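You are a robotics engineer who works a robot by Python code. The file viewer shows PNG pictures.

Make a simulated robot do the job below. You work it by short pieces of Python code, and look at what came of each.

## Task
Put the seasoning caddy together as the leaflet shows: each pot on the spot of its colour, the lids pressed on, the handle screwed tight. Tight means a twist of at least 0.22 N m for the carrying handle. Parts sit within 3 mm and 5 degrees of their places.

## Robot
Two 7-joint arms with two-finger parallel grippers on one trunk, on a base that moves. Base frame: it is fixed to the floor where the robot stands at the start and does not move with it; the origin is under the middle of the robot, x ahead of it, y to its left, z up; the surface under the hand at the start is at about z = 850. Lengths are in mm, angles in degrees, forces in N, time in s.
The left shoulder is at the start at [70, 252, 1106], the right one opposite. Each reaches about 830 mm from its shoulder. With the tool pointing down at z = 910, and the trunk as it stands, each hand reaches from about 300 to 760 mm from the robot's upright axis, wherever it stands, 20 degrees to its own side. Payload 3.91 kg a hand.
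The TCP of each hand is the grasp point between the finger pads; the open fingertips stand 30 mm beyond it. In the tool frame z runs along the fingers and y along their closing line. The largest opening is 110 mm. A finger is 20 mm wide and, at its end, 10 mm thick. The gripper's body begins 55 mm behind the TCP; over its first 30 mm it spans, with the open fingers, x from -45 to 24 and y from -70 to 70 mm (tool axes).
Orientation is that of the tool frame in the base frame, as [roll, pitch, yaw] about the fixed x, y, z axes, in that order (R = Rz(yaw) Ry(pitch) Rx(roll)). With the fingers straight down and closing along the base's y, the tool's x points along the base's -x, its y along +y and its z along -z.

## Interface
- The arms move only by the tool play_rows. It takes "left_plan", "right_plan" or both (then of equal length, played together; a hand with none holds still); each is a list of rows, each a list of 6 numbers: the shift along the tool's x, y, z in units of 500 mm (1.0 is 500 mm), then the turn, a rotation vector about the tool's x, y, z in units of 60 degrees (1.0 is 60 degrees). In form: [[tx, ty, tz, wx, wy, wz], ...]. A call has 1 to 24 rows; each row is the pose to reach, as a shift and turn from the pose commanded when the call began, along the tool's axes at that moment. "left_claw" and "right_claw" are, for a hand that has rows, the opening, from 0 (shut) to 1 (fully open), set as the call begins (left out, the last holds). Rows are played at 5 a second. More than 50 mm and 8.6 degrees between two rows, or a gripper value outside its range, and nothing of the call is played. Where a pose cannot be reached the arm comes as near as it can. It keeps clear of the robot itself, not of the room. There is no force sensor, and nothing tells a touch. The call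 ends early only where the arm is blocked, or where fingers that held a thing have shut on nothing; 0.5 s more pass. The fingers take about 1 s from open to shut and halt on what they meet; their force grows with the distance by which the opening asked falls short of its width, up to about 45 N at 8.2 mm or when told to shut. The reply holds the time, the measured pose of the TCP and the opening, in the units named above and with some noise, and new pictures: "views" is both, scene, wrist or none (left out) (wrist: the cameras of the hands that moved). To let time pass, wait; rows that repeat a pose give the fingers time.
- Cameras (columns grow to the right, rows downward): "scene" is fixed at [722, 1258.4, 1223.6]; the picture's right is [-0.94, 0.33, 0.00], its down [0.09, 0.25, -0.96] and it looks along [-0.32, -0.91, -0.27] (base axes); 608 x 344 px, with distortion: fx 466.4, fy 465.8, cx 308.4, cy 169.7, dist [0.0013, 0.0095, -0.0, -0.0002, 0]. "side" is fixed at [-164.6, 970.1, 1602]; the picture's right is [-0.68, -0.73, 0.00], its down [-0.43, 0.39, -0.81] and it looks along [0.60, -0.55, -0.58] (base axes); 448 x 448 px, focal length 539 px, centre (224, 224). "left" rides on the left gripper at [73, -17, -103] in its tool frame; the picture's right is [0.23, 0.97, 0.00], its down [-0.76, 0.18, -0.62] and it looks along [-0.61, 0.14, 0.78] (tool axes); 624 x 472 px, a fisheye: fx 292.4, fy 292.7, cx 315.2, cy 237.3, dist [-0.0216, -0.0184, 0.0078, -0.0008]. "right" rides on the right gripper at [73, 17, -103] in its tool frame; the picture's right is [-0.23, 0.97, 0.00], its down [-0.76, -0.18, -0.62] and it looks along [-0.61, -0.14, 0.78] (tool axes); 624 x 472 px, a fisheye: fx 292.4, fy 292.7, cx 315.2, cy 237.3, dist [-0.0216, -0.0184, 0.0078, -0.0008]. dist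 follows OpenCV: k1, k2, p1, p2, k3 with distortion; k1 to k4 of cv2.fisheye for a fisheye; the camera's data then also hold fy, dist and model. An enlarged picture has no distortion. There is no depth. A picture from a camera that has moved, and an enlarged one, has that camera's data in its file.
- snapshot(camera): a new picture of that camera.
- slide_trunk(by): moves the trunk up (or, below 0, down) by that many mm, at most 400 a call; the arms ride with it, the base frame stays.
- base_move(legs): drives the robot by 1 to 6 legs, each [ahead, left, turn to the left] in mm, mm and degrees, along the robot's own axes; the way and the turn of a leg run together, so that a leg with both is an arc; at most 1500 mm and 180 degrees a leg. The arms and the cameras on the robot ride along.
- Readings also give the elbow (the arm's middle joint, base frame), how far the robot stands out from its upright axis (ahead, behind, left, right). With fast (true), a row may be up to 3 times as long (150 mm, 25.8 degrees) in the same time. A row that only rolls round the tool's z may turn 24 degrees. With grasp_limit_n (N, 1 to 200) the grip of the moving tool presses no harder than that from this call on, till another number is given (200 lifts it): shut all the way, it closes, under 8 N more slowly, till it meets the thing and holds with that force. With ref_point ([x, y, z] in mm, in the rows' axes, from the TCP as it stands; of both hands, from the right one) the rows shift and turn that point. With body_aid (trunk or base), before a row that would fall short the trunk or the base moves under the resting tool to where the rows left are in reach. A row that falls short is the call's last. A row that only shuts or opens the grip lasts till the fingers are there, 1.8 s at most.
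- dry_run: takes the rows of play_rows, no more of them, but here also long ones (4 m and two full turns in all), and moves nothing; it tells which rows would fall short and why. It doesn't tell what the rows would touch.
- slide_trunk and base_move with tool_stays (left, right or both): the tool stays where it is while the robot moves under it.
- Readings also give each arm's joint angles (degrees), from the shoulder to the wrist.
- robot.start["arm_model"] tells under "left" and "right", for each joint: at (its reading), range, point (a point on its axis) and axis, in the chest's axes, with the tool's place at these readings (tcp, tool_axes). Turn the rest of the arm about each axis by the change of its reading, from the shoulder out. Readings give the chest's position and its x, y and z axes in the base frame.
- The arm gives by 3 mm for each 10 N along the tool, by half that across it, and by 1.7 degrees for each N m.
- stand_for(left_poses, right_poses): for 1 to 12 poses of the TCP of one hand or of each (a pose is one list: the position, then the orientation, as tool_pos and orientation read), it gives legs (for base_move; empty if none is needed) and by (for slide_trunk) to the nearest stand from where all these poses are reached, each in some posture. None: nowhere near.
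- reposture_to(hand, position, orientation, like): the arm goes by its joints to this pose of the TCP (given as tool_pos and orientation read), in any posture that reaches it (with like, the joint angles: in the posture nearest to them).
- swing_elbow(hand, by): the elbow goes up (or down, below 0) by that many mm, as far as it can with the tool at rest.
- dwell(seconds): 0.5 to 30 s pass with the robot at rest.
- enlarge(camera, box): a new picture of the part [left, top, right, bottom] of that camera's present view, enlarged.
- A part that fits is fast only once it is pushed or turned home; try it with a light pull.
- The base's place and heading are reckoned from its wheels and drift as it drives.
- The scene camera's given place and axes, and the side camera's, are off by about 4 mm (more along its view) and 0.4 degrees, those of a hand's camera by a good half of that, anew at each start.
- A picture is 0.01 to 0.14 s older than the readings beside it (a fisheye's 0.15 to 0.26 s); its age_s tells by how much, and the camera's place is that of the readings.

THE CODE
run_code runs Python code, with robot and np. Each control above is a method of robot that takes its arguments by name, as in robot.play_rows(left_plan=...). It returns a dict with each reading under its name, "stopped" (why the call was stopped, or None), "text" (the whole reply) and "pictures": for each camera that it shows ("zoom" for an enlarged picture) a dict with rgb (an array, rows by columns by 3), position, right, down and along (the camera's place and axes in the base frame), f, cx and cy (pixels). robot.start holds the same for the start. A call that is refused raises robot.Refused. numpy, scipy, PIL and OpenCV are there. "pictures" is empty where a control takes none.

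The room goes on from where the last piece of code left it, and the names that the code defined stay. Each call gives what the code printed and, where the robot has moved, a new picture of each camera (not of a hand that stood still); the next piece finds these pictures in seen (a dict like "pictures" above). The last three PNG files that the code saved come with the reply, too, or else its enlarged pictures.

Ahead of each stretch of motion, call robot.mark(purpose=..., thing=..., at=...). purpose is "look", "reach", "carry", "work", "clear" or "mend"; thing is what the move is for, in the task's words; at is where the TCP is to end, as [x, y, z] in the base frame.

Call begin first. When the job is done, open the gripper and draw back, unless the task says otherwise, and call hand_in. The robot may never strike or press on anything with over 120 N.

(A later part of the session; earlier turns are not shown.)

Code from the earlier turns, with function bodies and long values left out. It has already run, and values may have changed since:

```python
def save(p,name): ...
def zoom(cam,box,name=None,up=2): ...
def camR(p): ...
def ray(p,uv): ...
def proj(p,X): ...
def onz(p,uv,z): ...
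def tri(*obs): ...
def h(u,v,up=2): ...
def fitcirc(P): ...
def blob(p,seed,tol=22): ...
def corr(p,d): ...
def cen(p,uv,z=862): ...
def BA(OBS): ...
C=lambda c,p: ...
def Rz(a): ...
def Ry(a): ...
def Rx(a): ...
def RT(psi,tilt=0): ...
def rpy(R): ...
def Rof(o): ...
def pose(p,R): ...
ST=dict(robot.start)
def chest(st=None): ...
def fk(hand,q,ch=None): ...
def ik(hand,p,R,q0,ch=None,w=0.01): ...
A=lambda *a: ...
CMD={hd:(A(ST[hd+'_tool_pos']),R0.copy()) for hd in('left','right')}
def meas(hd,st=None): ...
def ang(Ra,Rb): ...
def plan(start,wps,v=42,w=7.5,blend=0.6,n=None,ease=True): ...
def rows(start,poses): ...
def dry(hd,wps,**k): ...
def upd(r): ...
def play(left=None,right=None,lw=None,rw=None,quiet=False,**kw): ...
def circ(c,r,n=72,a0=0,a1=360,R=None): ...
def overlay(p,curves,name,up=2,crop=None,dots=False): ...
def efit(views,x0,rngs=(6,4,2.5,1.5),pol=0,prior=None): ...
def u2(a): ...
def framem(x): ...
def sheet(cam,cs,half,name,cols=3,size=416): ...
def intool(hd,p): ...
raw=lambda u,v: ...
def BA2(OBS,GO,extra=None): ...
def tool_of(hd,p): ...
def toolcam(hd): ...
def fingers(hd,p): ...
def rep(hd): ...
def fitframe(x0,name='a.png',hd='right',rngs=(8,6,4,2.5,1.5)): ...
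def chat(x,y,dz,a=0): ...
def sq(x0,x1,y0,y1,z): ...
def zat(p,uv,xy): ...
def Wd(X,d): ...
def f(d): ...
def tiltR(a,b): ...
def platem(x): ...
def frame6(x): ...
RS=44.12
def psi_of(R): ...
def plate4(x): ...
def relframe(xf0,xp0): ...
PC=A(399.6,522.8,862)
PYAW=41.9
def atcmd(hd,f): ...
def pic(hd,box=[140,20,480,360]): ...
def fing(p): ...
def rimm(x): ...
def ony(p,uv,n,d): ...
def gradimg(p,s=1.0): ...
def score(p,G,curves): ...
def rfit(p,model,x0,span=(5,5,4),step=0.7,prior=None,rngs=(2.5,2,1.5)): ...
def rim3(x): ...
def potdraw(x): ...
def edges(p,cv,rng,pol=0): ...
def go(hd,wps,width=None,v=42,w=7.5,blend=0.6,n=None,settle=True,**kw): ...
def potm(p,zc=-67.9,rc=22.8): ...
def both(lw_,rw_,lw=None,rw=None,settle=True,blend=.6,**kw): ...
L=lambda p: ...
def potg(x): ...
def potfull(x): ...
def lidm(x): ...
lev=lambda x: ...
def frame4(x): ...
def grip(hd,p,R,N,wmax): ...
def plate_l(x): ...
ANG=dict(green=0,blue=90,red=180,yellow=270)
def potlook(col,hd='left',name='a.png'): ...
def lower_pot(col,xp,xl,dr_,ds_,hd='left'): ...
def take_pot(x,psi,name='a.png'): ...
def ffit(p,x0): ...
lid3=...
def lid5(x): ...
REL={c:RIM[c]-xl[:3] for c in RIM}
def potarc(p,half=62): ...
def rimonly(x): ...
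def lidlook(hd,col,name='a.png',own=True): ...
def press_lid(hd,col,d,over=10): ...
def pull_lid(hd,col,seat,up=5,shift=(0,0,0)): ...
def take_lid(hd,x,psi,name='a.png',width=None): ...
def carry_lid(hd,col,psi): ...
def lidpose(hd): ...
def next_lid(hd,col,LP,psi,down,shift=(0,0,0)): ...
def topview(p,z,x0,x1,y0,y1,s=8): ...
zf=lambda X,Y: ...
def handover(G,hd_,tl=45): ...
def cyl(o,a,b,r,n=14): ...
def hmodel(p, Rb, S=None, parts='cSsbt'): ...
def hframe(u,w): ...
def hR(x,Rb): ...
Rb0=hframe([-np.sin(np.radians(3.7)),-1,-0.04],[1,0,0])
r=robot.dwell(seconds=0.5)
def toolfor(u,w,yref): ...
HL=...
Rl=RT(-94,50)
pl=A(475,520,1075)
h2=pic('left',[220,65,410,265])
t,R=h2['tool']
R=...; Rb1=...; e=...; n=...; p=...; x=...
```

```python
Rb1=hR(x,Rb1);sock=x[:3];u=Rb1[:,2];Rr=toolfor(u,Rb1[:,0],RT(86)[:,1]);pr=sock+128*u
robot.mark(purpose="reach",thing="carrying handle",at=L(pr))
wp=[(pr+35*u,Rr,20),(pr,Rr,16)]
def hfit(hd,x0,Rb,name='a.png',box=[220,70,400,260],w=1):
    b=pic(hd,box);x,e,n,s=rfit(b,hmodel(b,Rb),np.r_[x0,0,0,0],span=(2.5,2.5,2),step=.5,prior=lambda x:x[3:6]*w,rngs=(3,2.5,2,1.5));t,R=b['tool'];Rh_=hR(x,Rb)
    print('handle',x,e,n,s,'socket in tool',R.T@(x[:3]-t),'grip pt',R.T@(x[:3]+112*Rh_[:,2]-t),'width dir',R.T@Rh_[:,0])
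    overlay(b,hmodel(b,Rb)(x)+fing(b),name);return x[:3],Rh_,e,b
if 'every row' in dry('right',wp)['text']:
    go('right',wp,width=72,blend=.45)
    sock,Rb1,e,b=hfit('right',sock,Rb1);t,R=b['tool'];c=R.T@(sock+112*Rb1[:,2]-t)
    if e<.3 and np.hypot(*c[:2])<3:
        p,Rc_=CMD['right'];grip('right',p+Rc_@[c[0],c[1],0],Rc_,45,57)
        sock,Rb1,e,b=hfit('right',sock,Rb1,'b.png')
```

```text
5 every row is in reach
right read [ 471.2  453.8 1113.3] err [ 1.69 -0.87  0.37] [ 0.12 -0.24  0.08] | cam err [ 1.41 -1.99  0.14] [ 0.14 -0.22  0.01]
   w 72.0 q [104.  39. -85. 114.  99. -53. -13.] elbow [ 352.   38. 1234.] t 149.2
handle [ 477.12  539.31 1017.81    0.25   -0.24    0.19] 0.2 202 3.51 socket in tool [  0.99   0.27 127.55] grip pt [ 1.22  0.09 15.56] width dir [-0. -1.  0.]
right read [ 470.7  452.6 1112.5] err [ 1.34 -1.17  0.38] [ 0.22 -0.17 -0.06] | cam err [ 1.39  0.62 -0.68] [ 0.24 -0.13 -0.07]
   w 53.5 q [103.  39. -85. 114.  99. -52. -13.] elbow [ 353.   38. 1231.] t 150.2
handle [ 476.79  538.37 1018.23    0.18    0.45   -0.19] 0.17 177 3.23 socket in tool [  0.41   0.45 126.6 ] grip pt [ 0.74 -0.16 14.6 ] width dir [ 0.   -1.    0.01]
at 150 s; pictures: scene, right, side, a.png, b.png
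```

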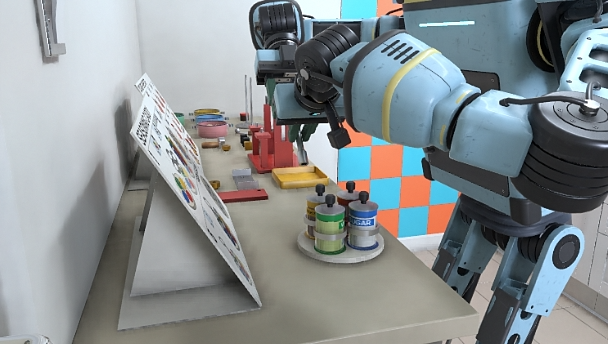

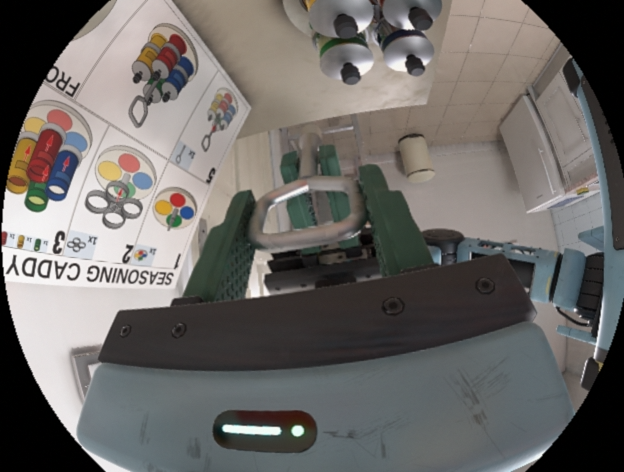

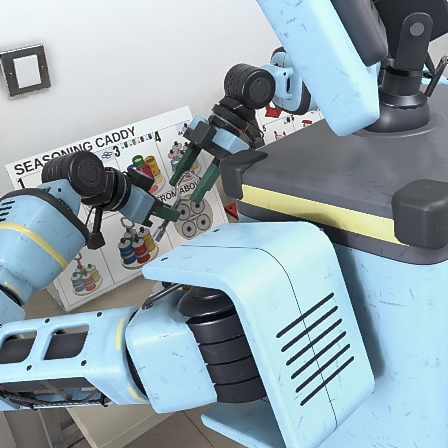

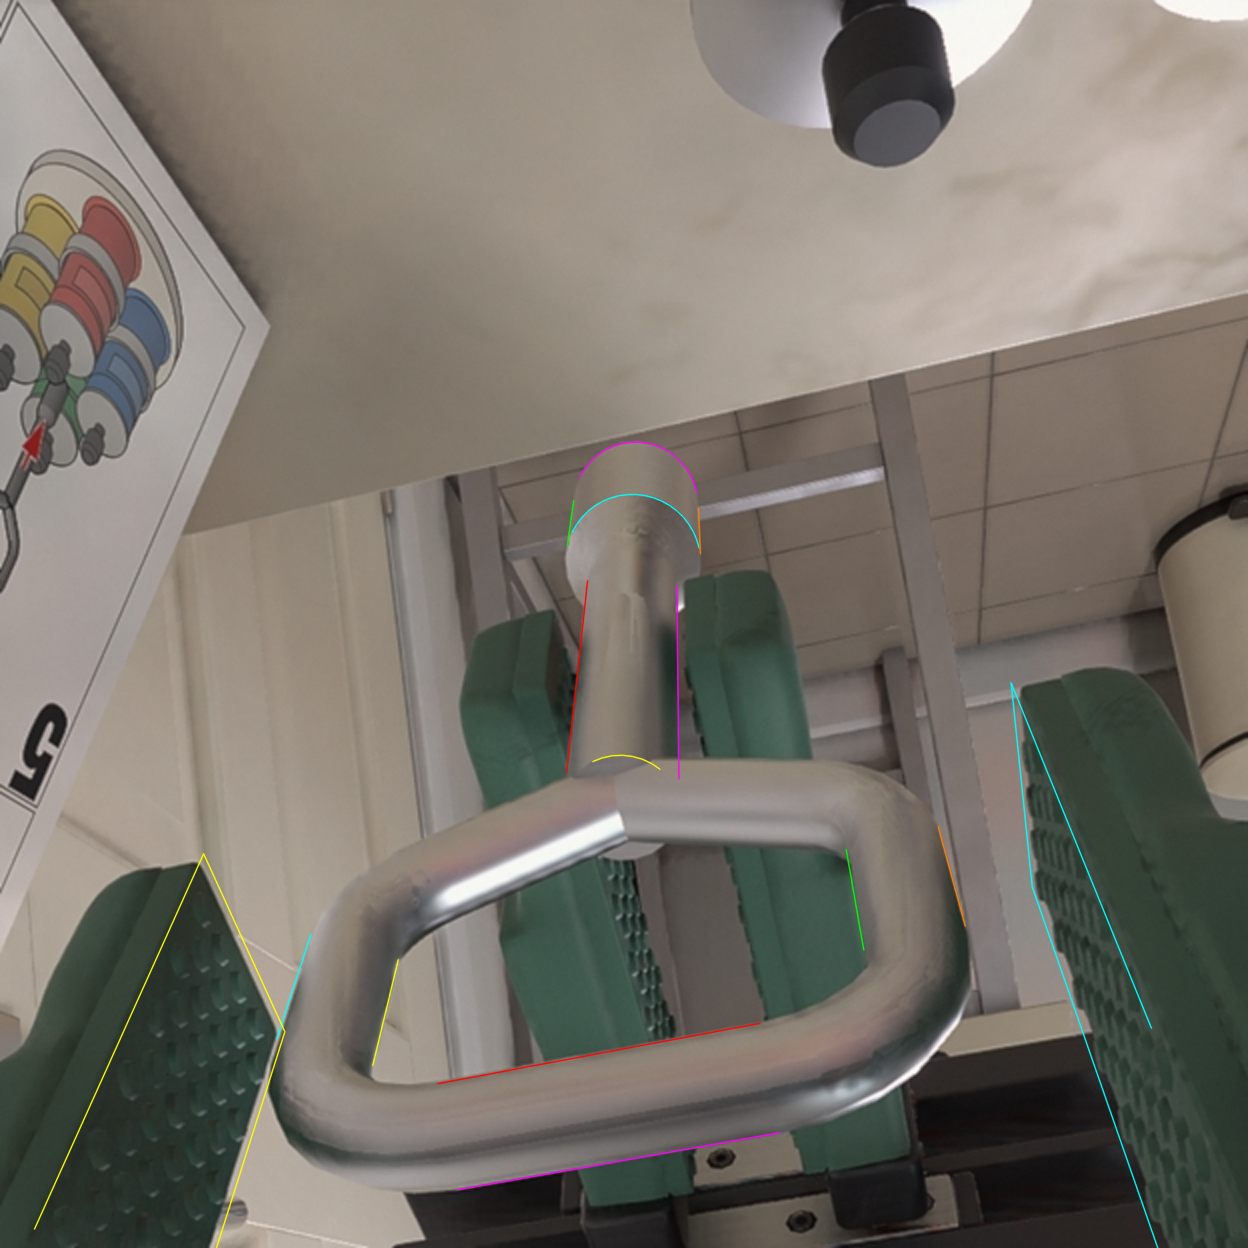

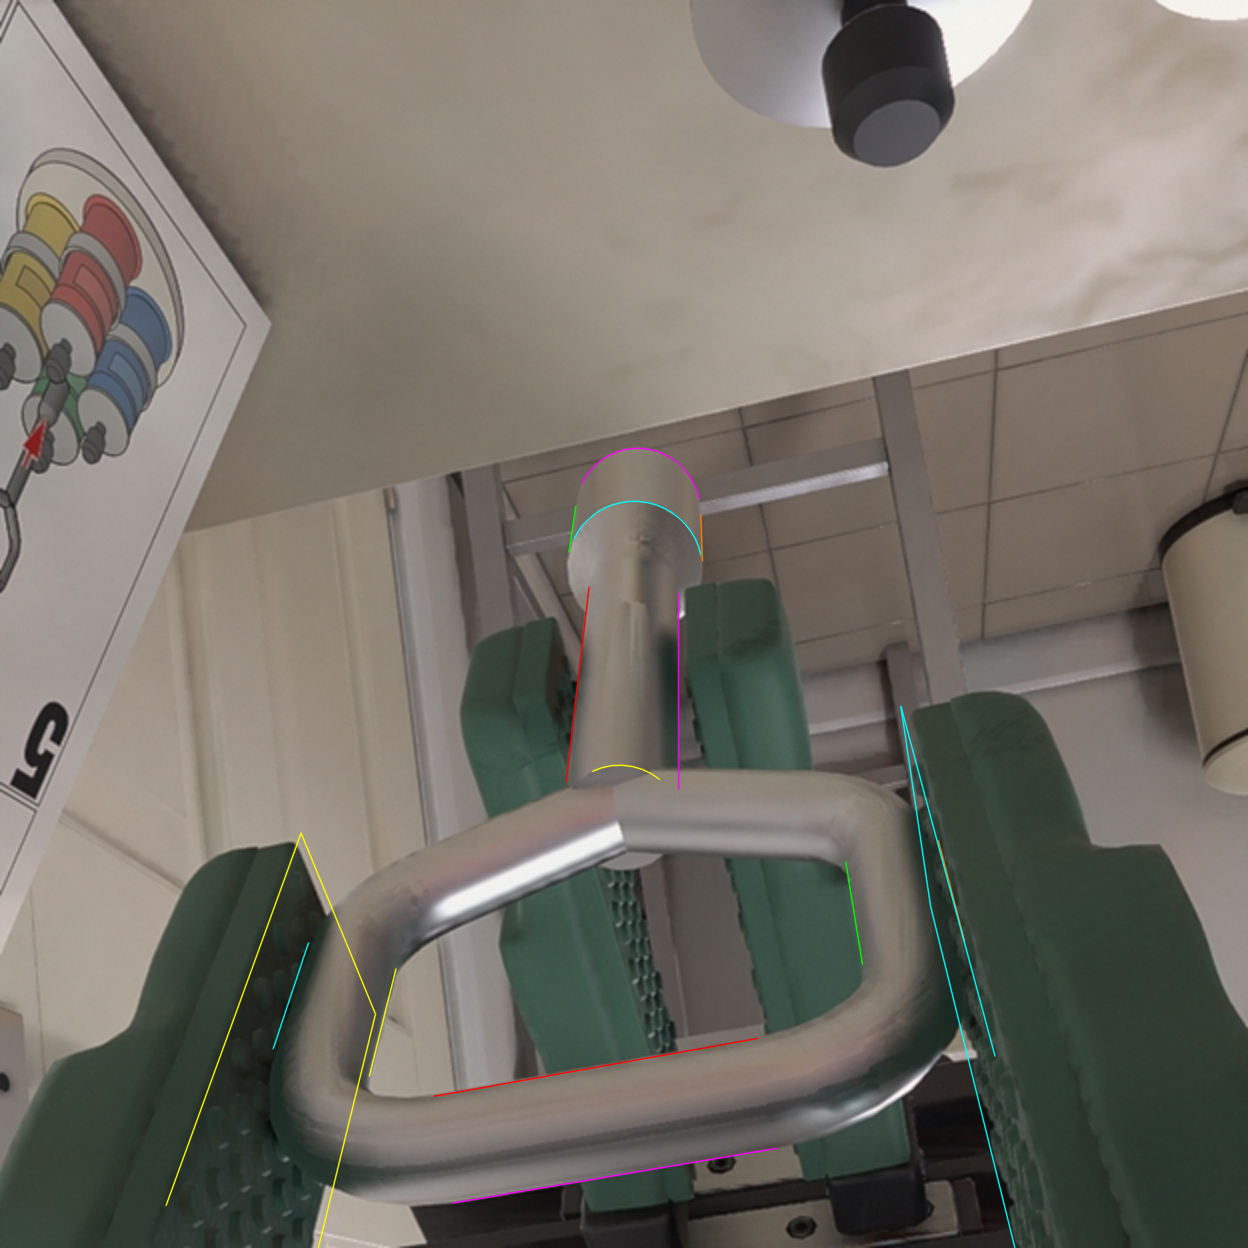

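```python
t,R=b['tool'];HR=(R.T@(sock-t),R.T@Rb1)
p,R=CMD['left']
robot.mark(purpose="clear",thing="carrying handle",at=L(p-35*R[:,2]))
play(left=[CMD['left']],lw=34,quiet=True)
go('left',[(p-22*R[:,2],R,18),(p-30*R[:,2]+[0,45,0],R,30)],blend=.4,settle=False)
Rhold=RT(-93.1,40);cpt=PC+70*u2(86.9);phold=cpt-Rhold@[10,0,30];print(phold)
top=A(PC[0],PC[1],955+126.6)
robot.mark(purpose="carry",thing="carrying handle",at=L(A(PC[0],PC[1],1036)))
both([([440,680,1030],RT(-93.5,45),30),(phold+[1,22,45],Rhold,28),(phold+[0,4,14],Rhold,12)],
     [([440,485,1128],RT(120,16)),(top+[0,0,38],RT(180)),(top,RT(256))],lw=0)
t,R=CMD['right']
sock,Rb1,e,b=hfit('right',t+R@HR[0],R@HR[1])
bs=pic('right',[265,85,360,180]);overlay(bs,[circ(PC+[0,0,57],3),circ(PC+[0,0,56],4)]+hmodel(bs,Rb1)(np.r_[sock,0,0,0]),'b.png')
zs=zoom('scene',[280,140,420,275],'c.png')
```

```text
left read [ 475.7  587.2 1095.3] err [-0.9  -0.73  1.02] [-0.1   0.07  0.12] | cam err [-1.2   1.4   0.36] [-0.09  0.19  0.15]
   w 34.1 q [ 74.  48. -54. 111. 107. -69. -40.] elbow [ 294.  955. 1128.] t 152.0
[404.01 604.3  891.41]
left read [404.8 608.1 906.1] err [ 0.79 -0.2   0.69] [ 0.2  -0.01  0.1 ] | cam err [ 0.25  2.24 -0.05] [ 0.09 -0.03  0.17]
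   w 0.1 q [ 56.  54. -66. 118.  84. -56. -42.] elbow [ 230.  981. 1078.] t 158.1
right read [ 399.8  522.8 1081.1] err [ 0.2  0.  -0.5] [-0.02 -0.1   0.  ] | cam err [ 0.4   0.63 -0.75] [-0.05 -0.02 -0.13]
   w 53.5 q [ 109.    7.  -88.  104.   95.  -91. -159.] elbow [ 405.  216. 1263.] t 158.1
handle [400.79 523.17 954.85   0.07  -0.29   0.1 ] 0.16 186 3.52 socket in tool [  0.7    0.92 126.75] grip pt [ 0.72 -0.1  14.76] width dir [ 0.   -1.    0.01]
at 158 s; pictures: scene, right, left, side, a.png, b.png, c.png
```

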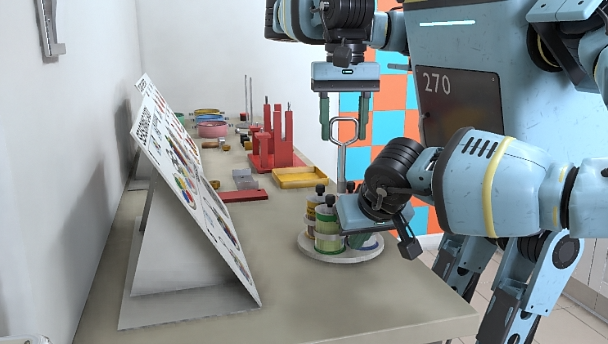

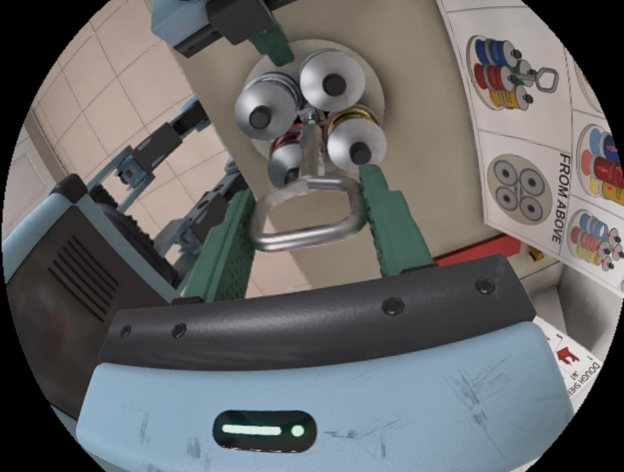

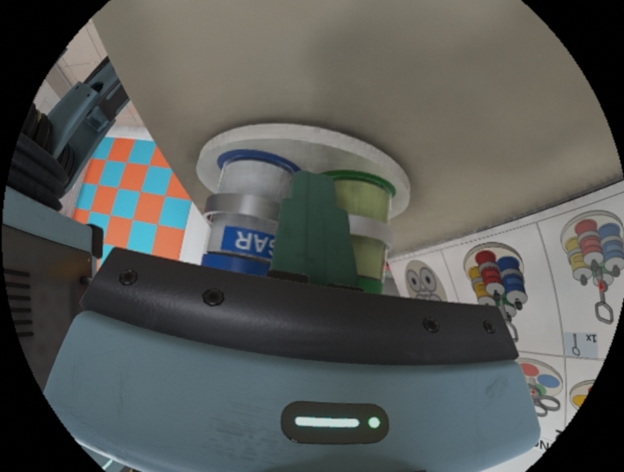

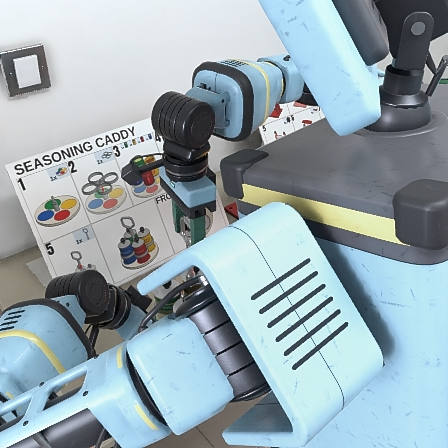

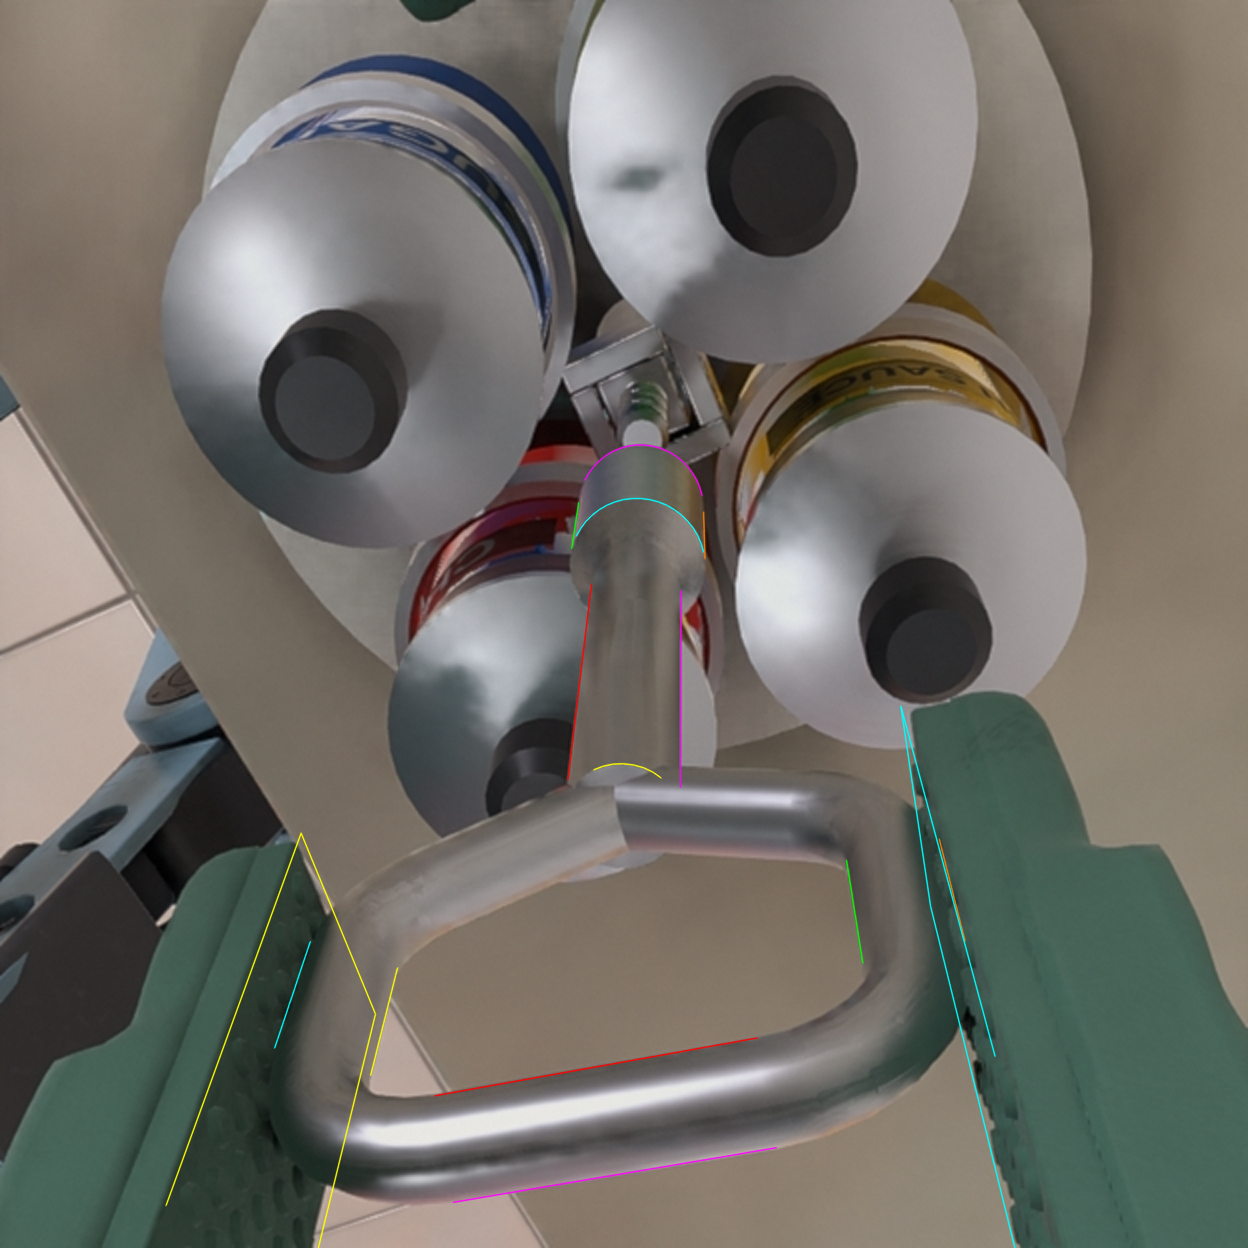

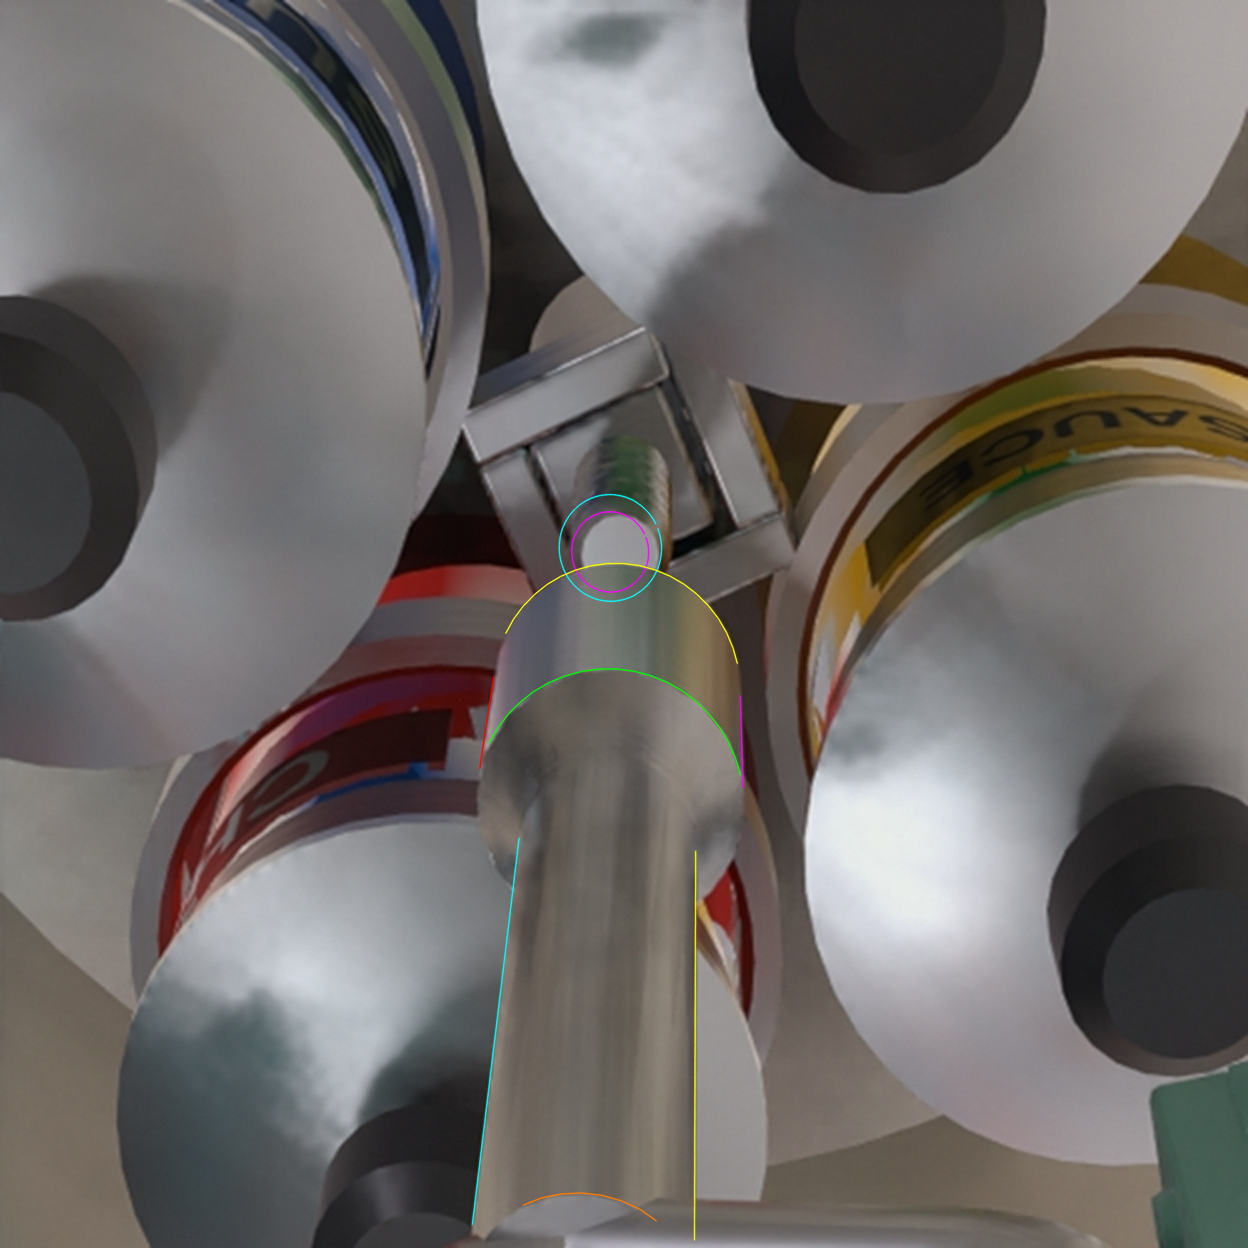

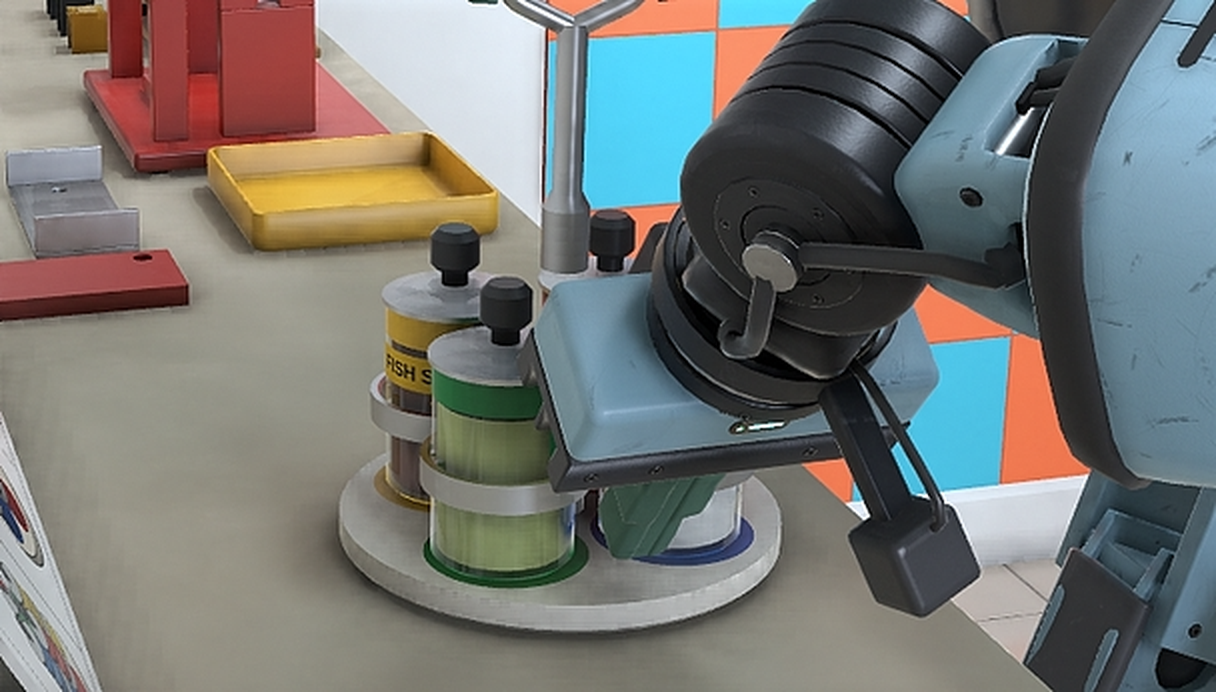

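```python
t,R=b['tool'];HR=(R.T@(sock-t),R.T@Rb1)
bc=pic('right',[215,25,410,220]);LID={}
xl,e,n,s=rfit(bc,rimonly,PC,span=(2,2,2));print('plate',xl,e,n,s)
for c in ANG:
    LID[c],e,n,s=rfit(bc,lid3,PC+REL[c]+[0,0,27],span=(2.5,2.5,2));print(c,LID[c],e,n,s)
zl=np.median([LID[c][2] for c in('green','blue','yellow')]);STUD=onz(bs,h(617,553),zl-42.2);print('stud',STUD)
for c in ANG:
    LID[c],e,n=efit([(bc,lid3)],LID[c],rngs=(2,1.5),prior=lambda x:A([(x[2]-zl)*0.4]*40));LID[c]=LID[c]-STUD;print(c,'off spot',LID[c]-RS*u2(PYAW+ANG[c]))
def cadm(x):
    R=Rz(x[3]);return sum([lid3(x[:3]+R@LID[c]) for c in ANG],[])+rimonly(x[:3]-[0,0,57])
def cadfit(name='a.png',x0=None):
    b=pic('right',[200,10,430,240]);x,e,n,s=rfit(b,cadm,np.r_[STUD,0] if x0 is None else x0,span=(3,3,4),step=.75);overlay(b,cadm(x),name)
    t,R=b['tool'];print('caddy',x,e,n,s,'stud in tool',R.T@(x[:3]-t));return x,b
bl=pic('left',[180,80,440,300]);xl,e,n,s=rfit(bl,plate_l,np.r_[PC,PYAW],span=(3,3,2),prior=lambda x:A([(x[3]-PYAW)*3]));print('plate from left',xl,e,n,s);overlay(bl,plate_l(xl)+fing(bl),'b.png')
if np.linalg.norm(xl[:3]-PC)<3.5:
    ph=phold+(xl[:3]-PC)*0.7;ppress=ph+Rhold@A(1.93,0,4.6)*0.9
    robot.mark(purpose="work",thing="caddy base, held still",at=L(ph))
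    p,R=CMD['right'];d=(STUD-sock)*[1,1,0];print(d)
    both([(ph+[0,0,1],Rhold,8),(ppress,Rhold,3)],[(p+d+[0,0,-12],R,12),(p+d+[0,0,STUD[2]+5-sock[2]],R,10)],blend=.4)
    xc,b=cadfit();t,R=b['tool'];print('stud - socket',xc[:3]-(t+R@HR[0]))
    zs=zoom('scene',[280,140,420,275],'c.png')
```

```text
plate [400.06 522.31 861.99] 0.08 120 3.25
green [434.52 551.51 961.19] 0.11 126 4.52
blue [371.73 554.6  961.29] 0.11 114 4.05
red [368.71 492.62 962.01] 0.25 78 3.17
yellow [428.88 489.1  961.3 ] 0.09 106 4.05
stud [400.07 522.48 919.09]
green off spot [ 1.61 -0.43 42.14]
blue off spot [ 1.12 -0.72 42.2 ]
red off spot [ 1.25 -0.65 42.28]
yellow off spot [-0.66 -0.54 42.21]
plate from left [399.69 521.6  862.3   42.04] 0.17 181 2.0
[-0.72 -0.69 -0.  ]
5 every row is in reach
left read [403.4 603.2 891.6] err [-0.6   1.06  4.27] [-0.1  -0.07 -0.14] | cam err [-1.6   2.49  4.48] [-0.26 -0.02  0.05]
   w 0.1 q [ 55.  53. -67. 116.  84. -55. -44.] elbow [ 229.  976. 1071.] t 159.8
right read [ 398.6  521.9 1051.2] err [-0.28 -0.21  0.36] [-0.02 -0.1  -0.1 ] | cam err [-0.66 -0.41  0.02] [-0.04  0.02 -0.22]
   w 53.5 q [ 106.    7.  -91.  104.   92.  -89. -159.] elbow [ 406.  214. 1244.] t 159.8
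caddy [400.07 522.83 919.64   0.07] 0.12 513 3.61 stud in tool [  1.04   0.87 131.2 ]
stud - socket [ 0.04  0.34 -4.45]
at 160 s; pictures: scene, right, left, side, b.png, a.png, c.png
```

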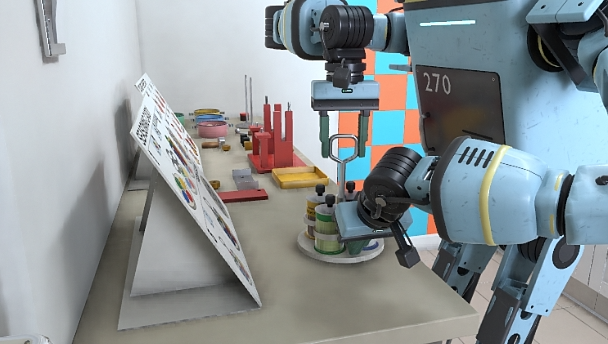

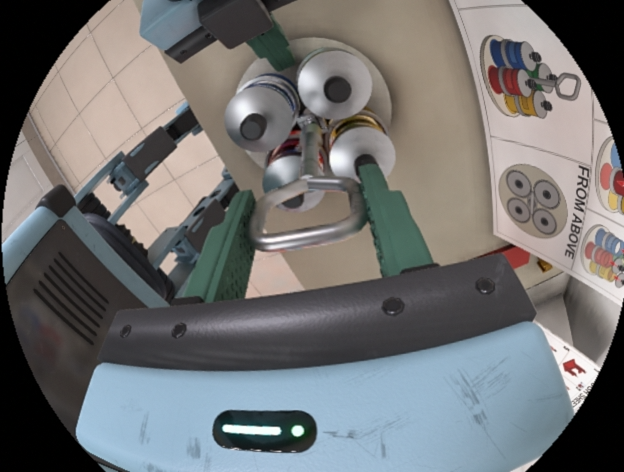

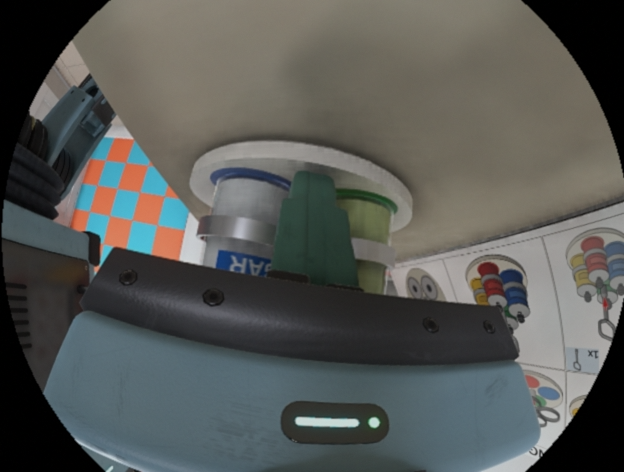

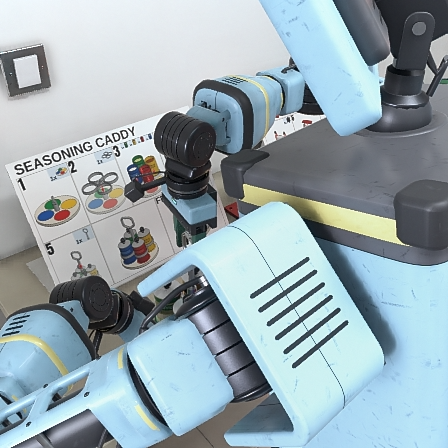

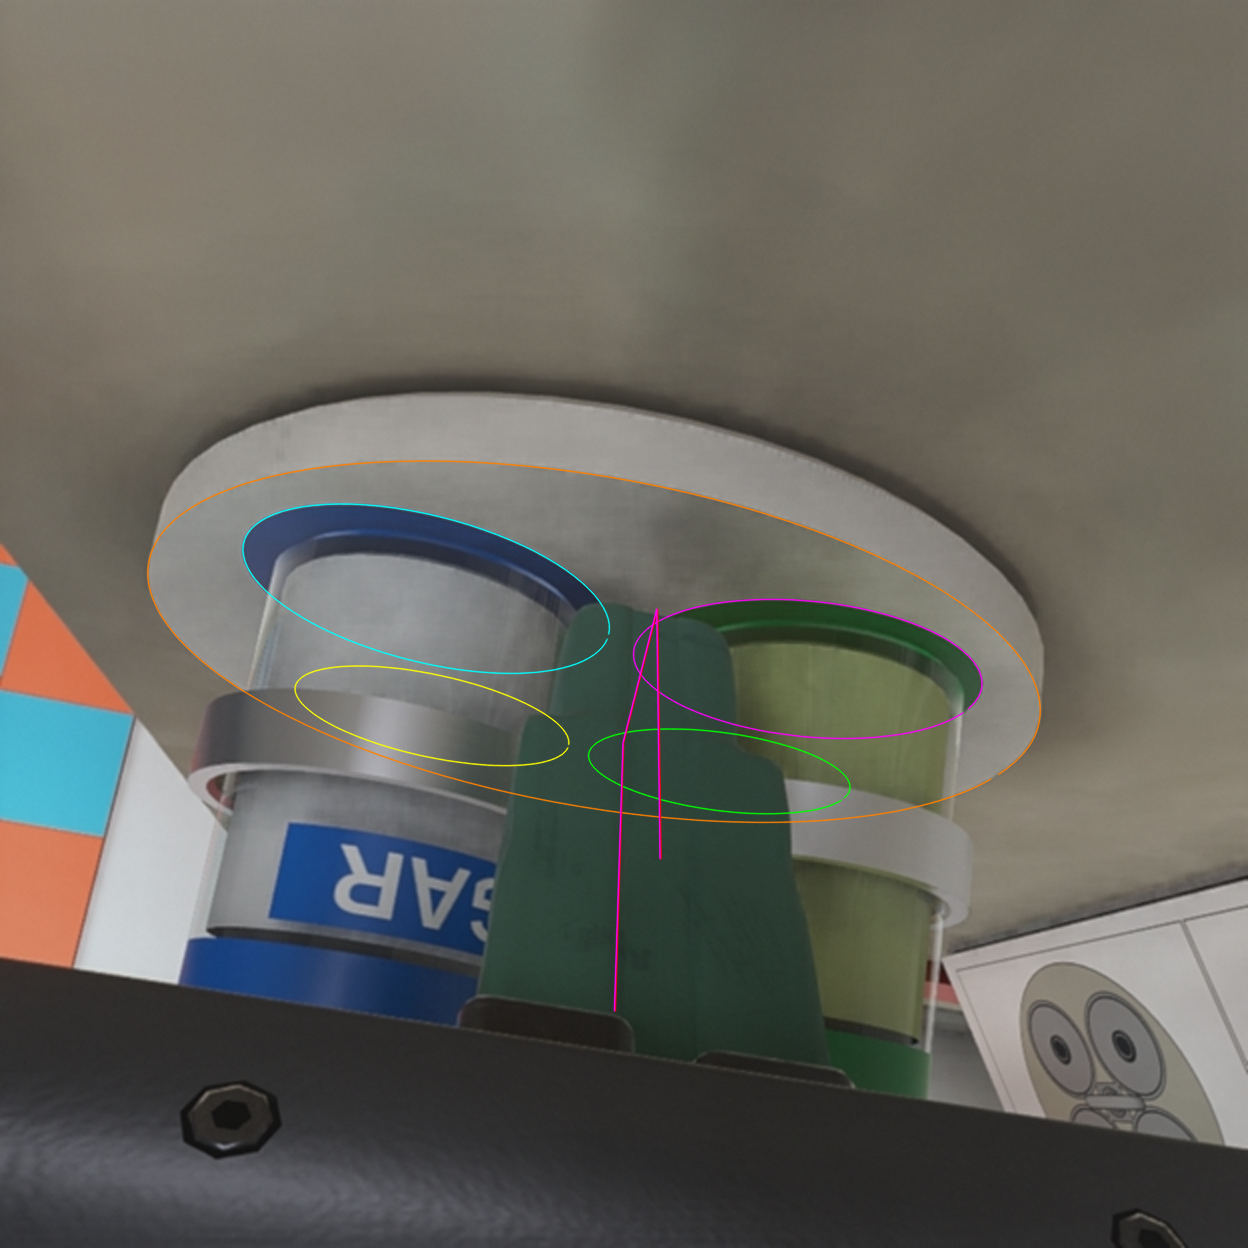

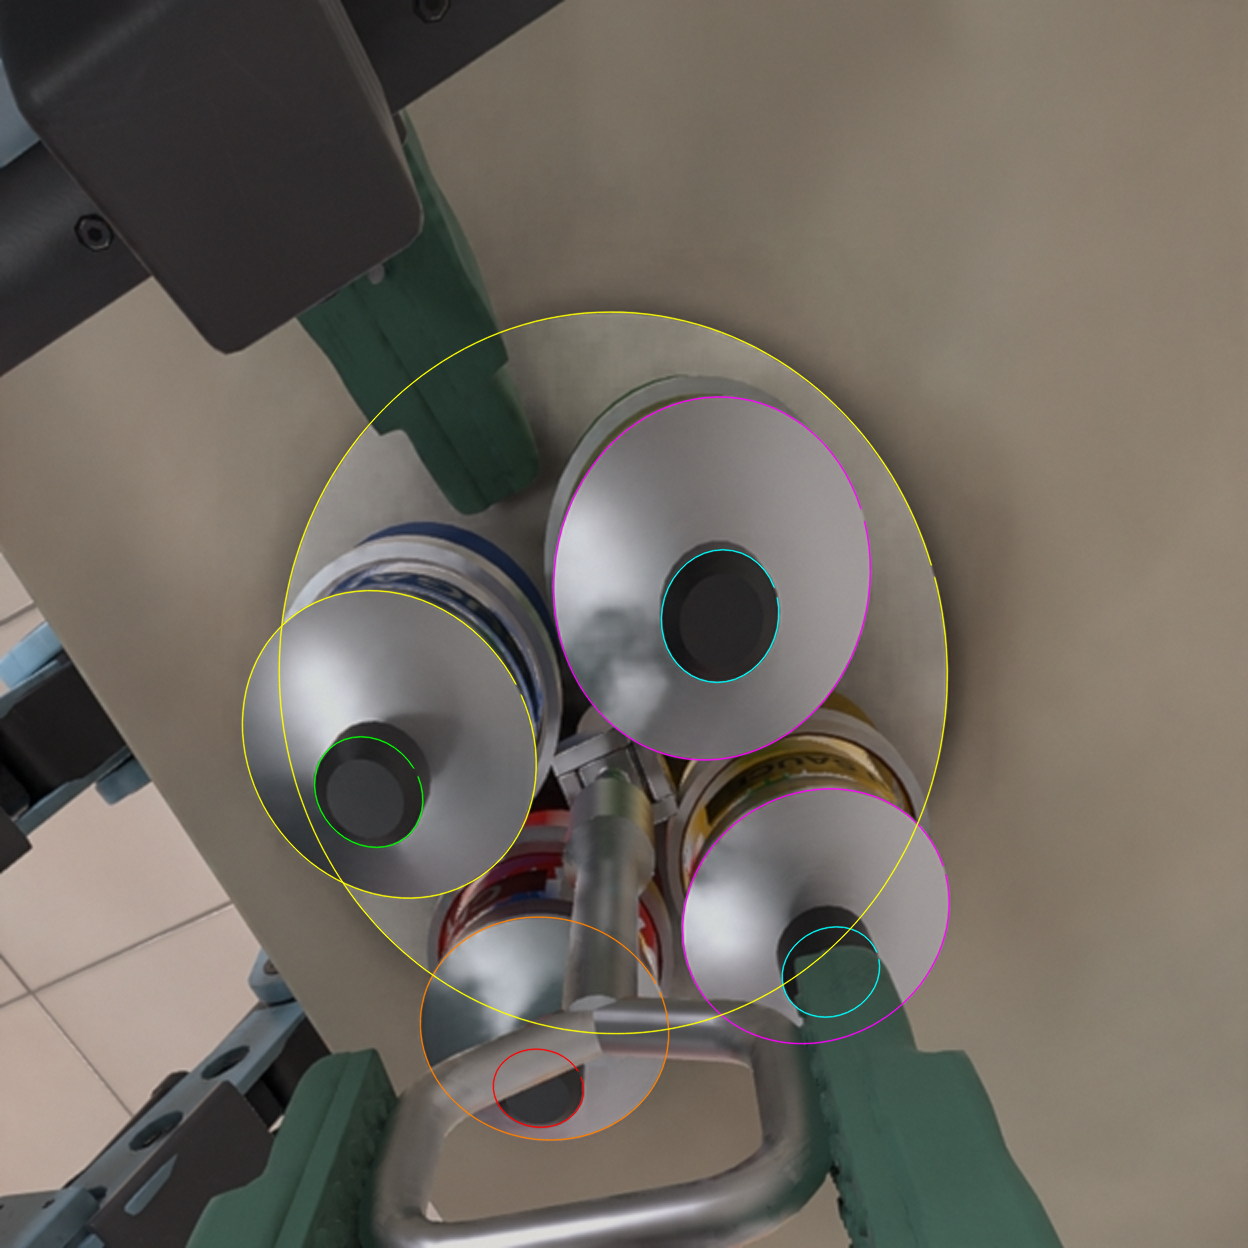

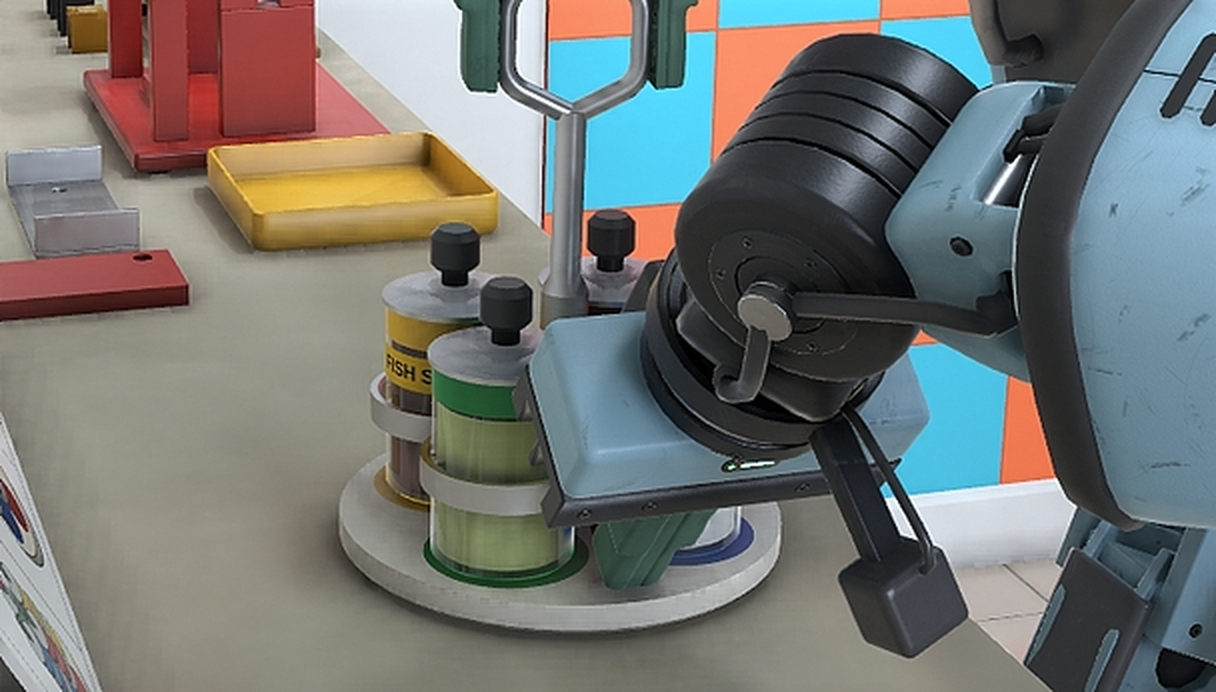

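```python
p0,R256=CMD['right'];pS=A([p0[0]+0.04,p0[1]+0.3,1040.5])
robot.mark(purpose="carry",thing="carrying handle",at=[float(pS[0]),float(pS[1]),1028.0])
r=go('right',[(pS,R256,6)])
xs,Rh_,e,b=hfit('right',pS+R256@HR[0],R256@HR[1],name='a.png')
x,b=cadfit('b.png')
```

```text
right read [ 398.3  521.9 1040.6] err [-0.62 -0.51  0.1 ] [-0.02 -0.1  -0.1 ] | cam err [-0.33 -0.63 -0.38] [-0.09  0.02 -0.17]
   w 53.5 q [ 105.    7.  -92.  104.   91.  -88. -159.] elbow [ 407.  215. 1236.] t 160.8
handle [400.24 522.85 914.14  -0.13  -0.09  -0.24] 0.23 178 3.35 socket in tool [  0.86   1.05 126.36] grip pt [ 0.98 -0.09 14.37] width dir [ 0.   -1.    0.01]
caddy [400.57 523.04 918.98   0.12] 0.19 530 3.67 stud in tool [  1.11   1.34 121.52]
at 161 s; pictures: scene, right, side, a.png, b.png
```

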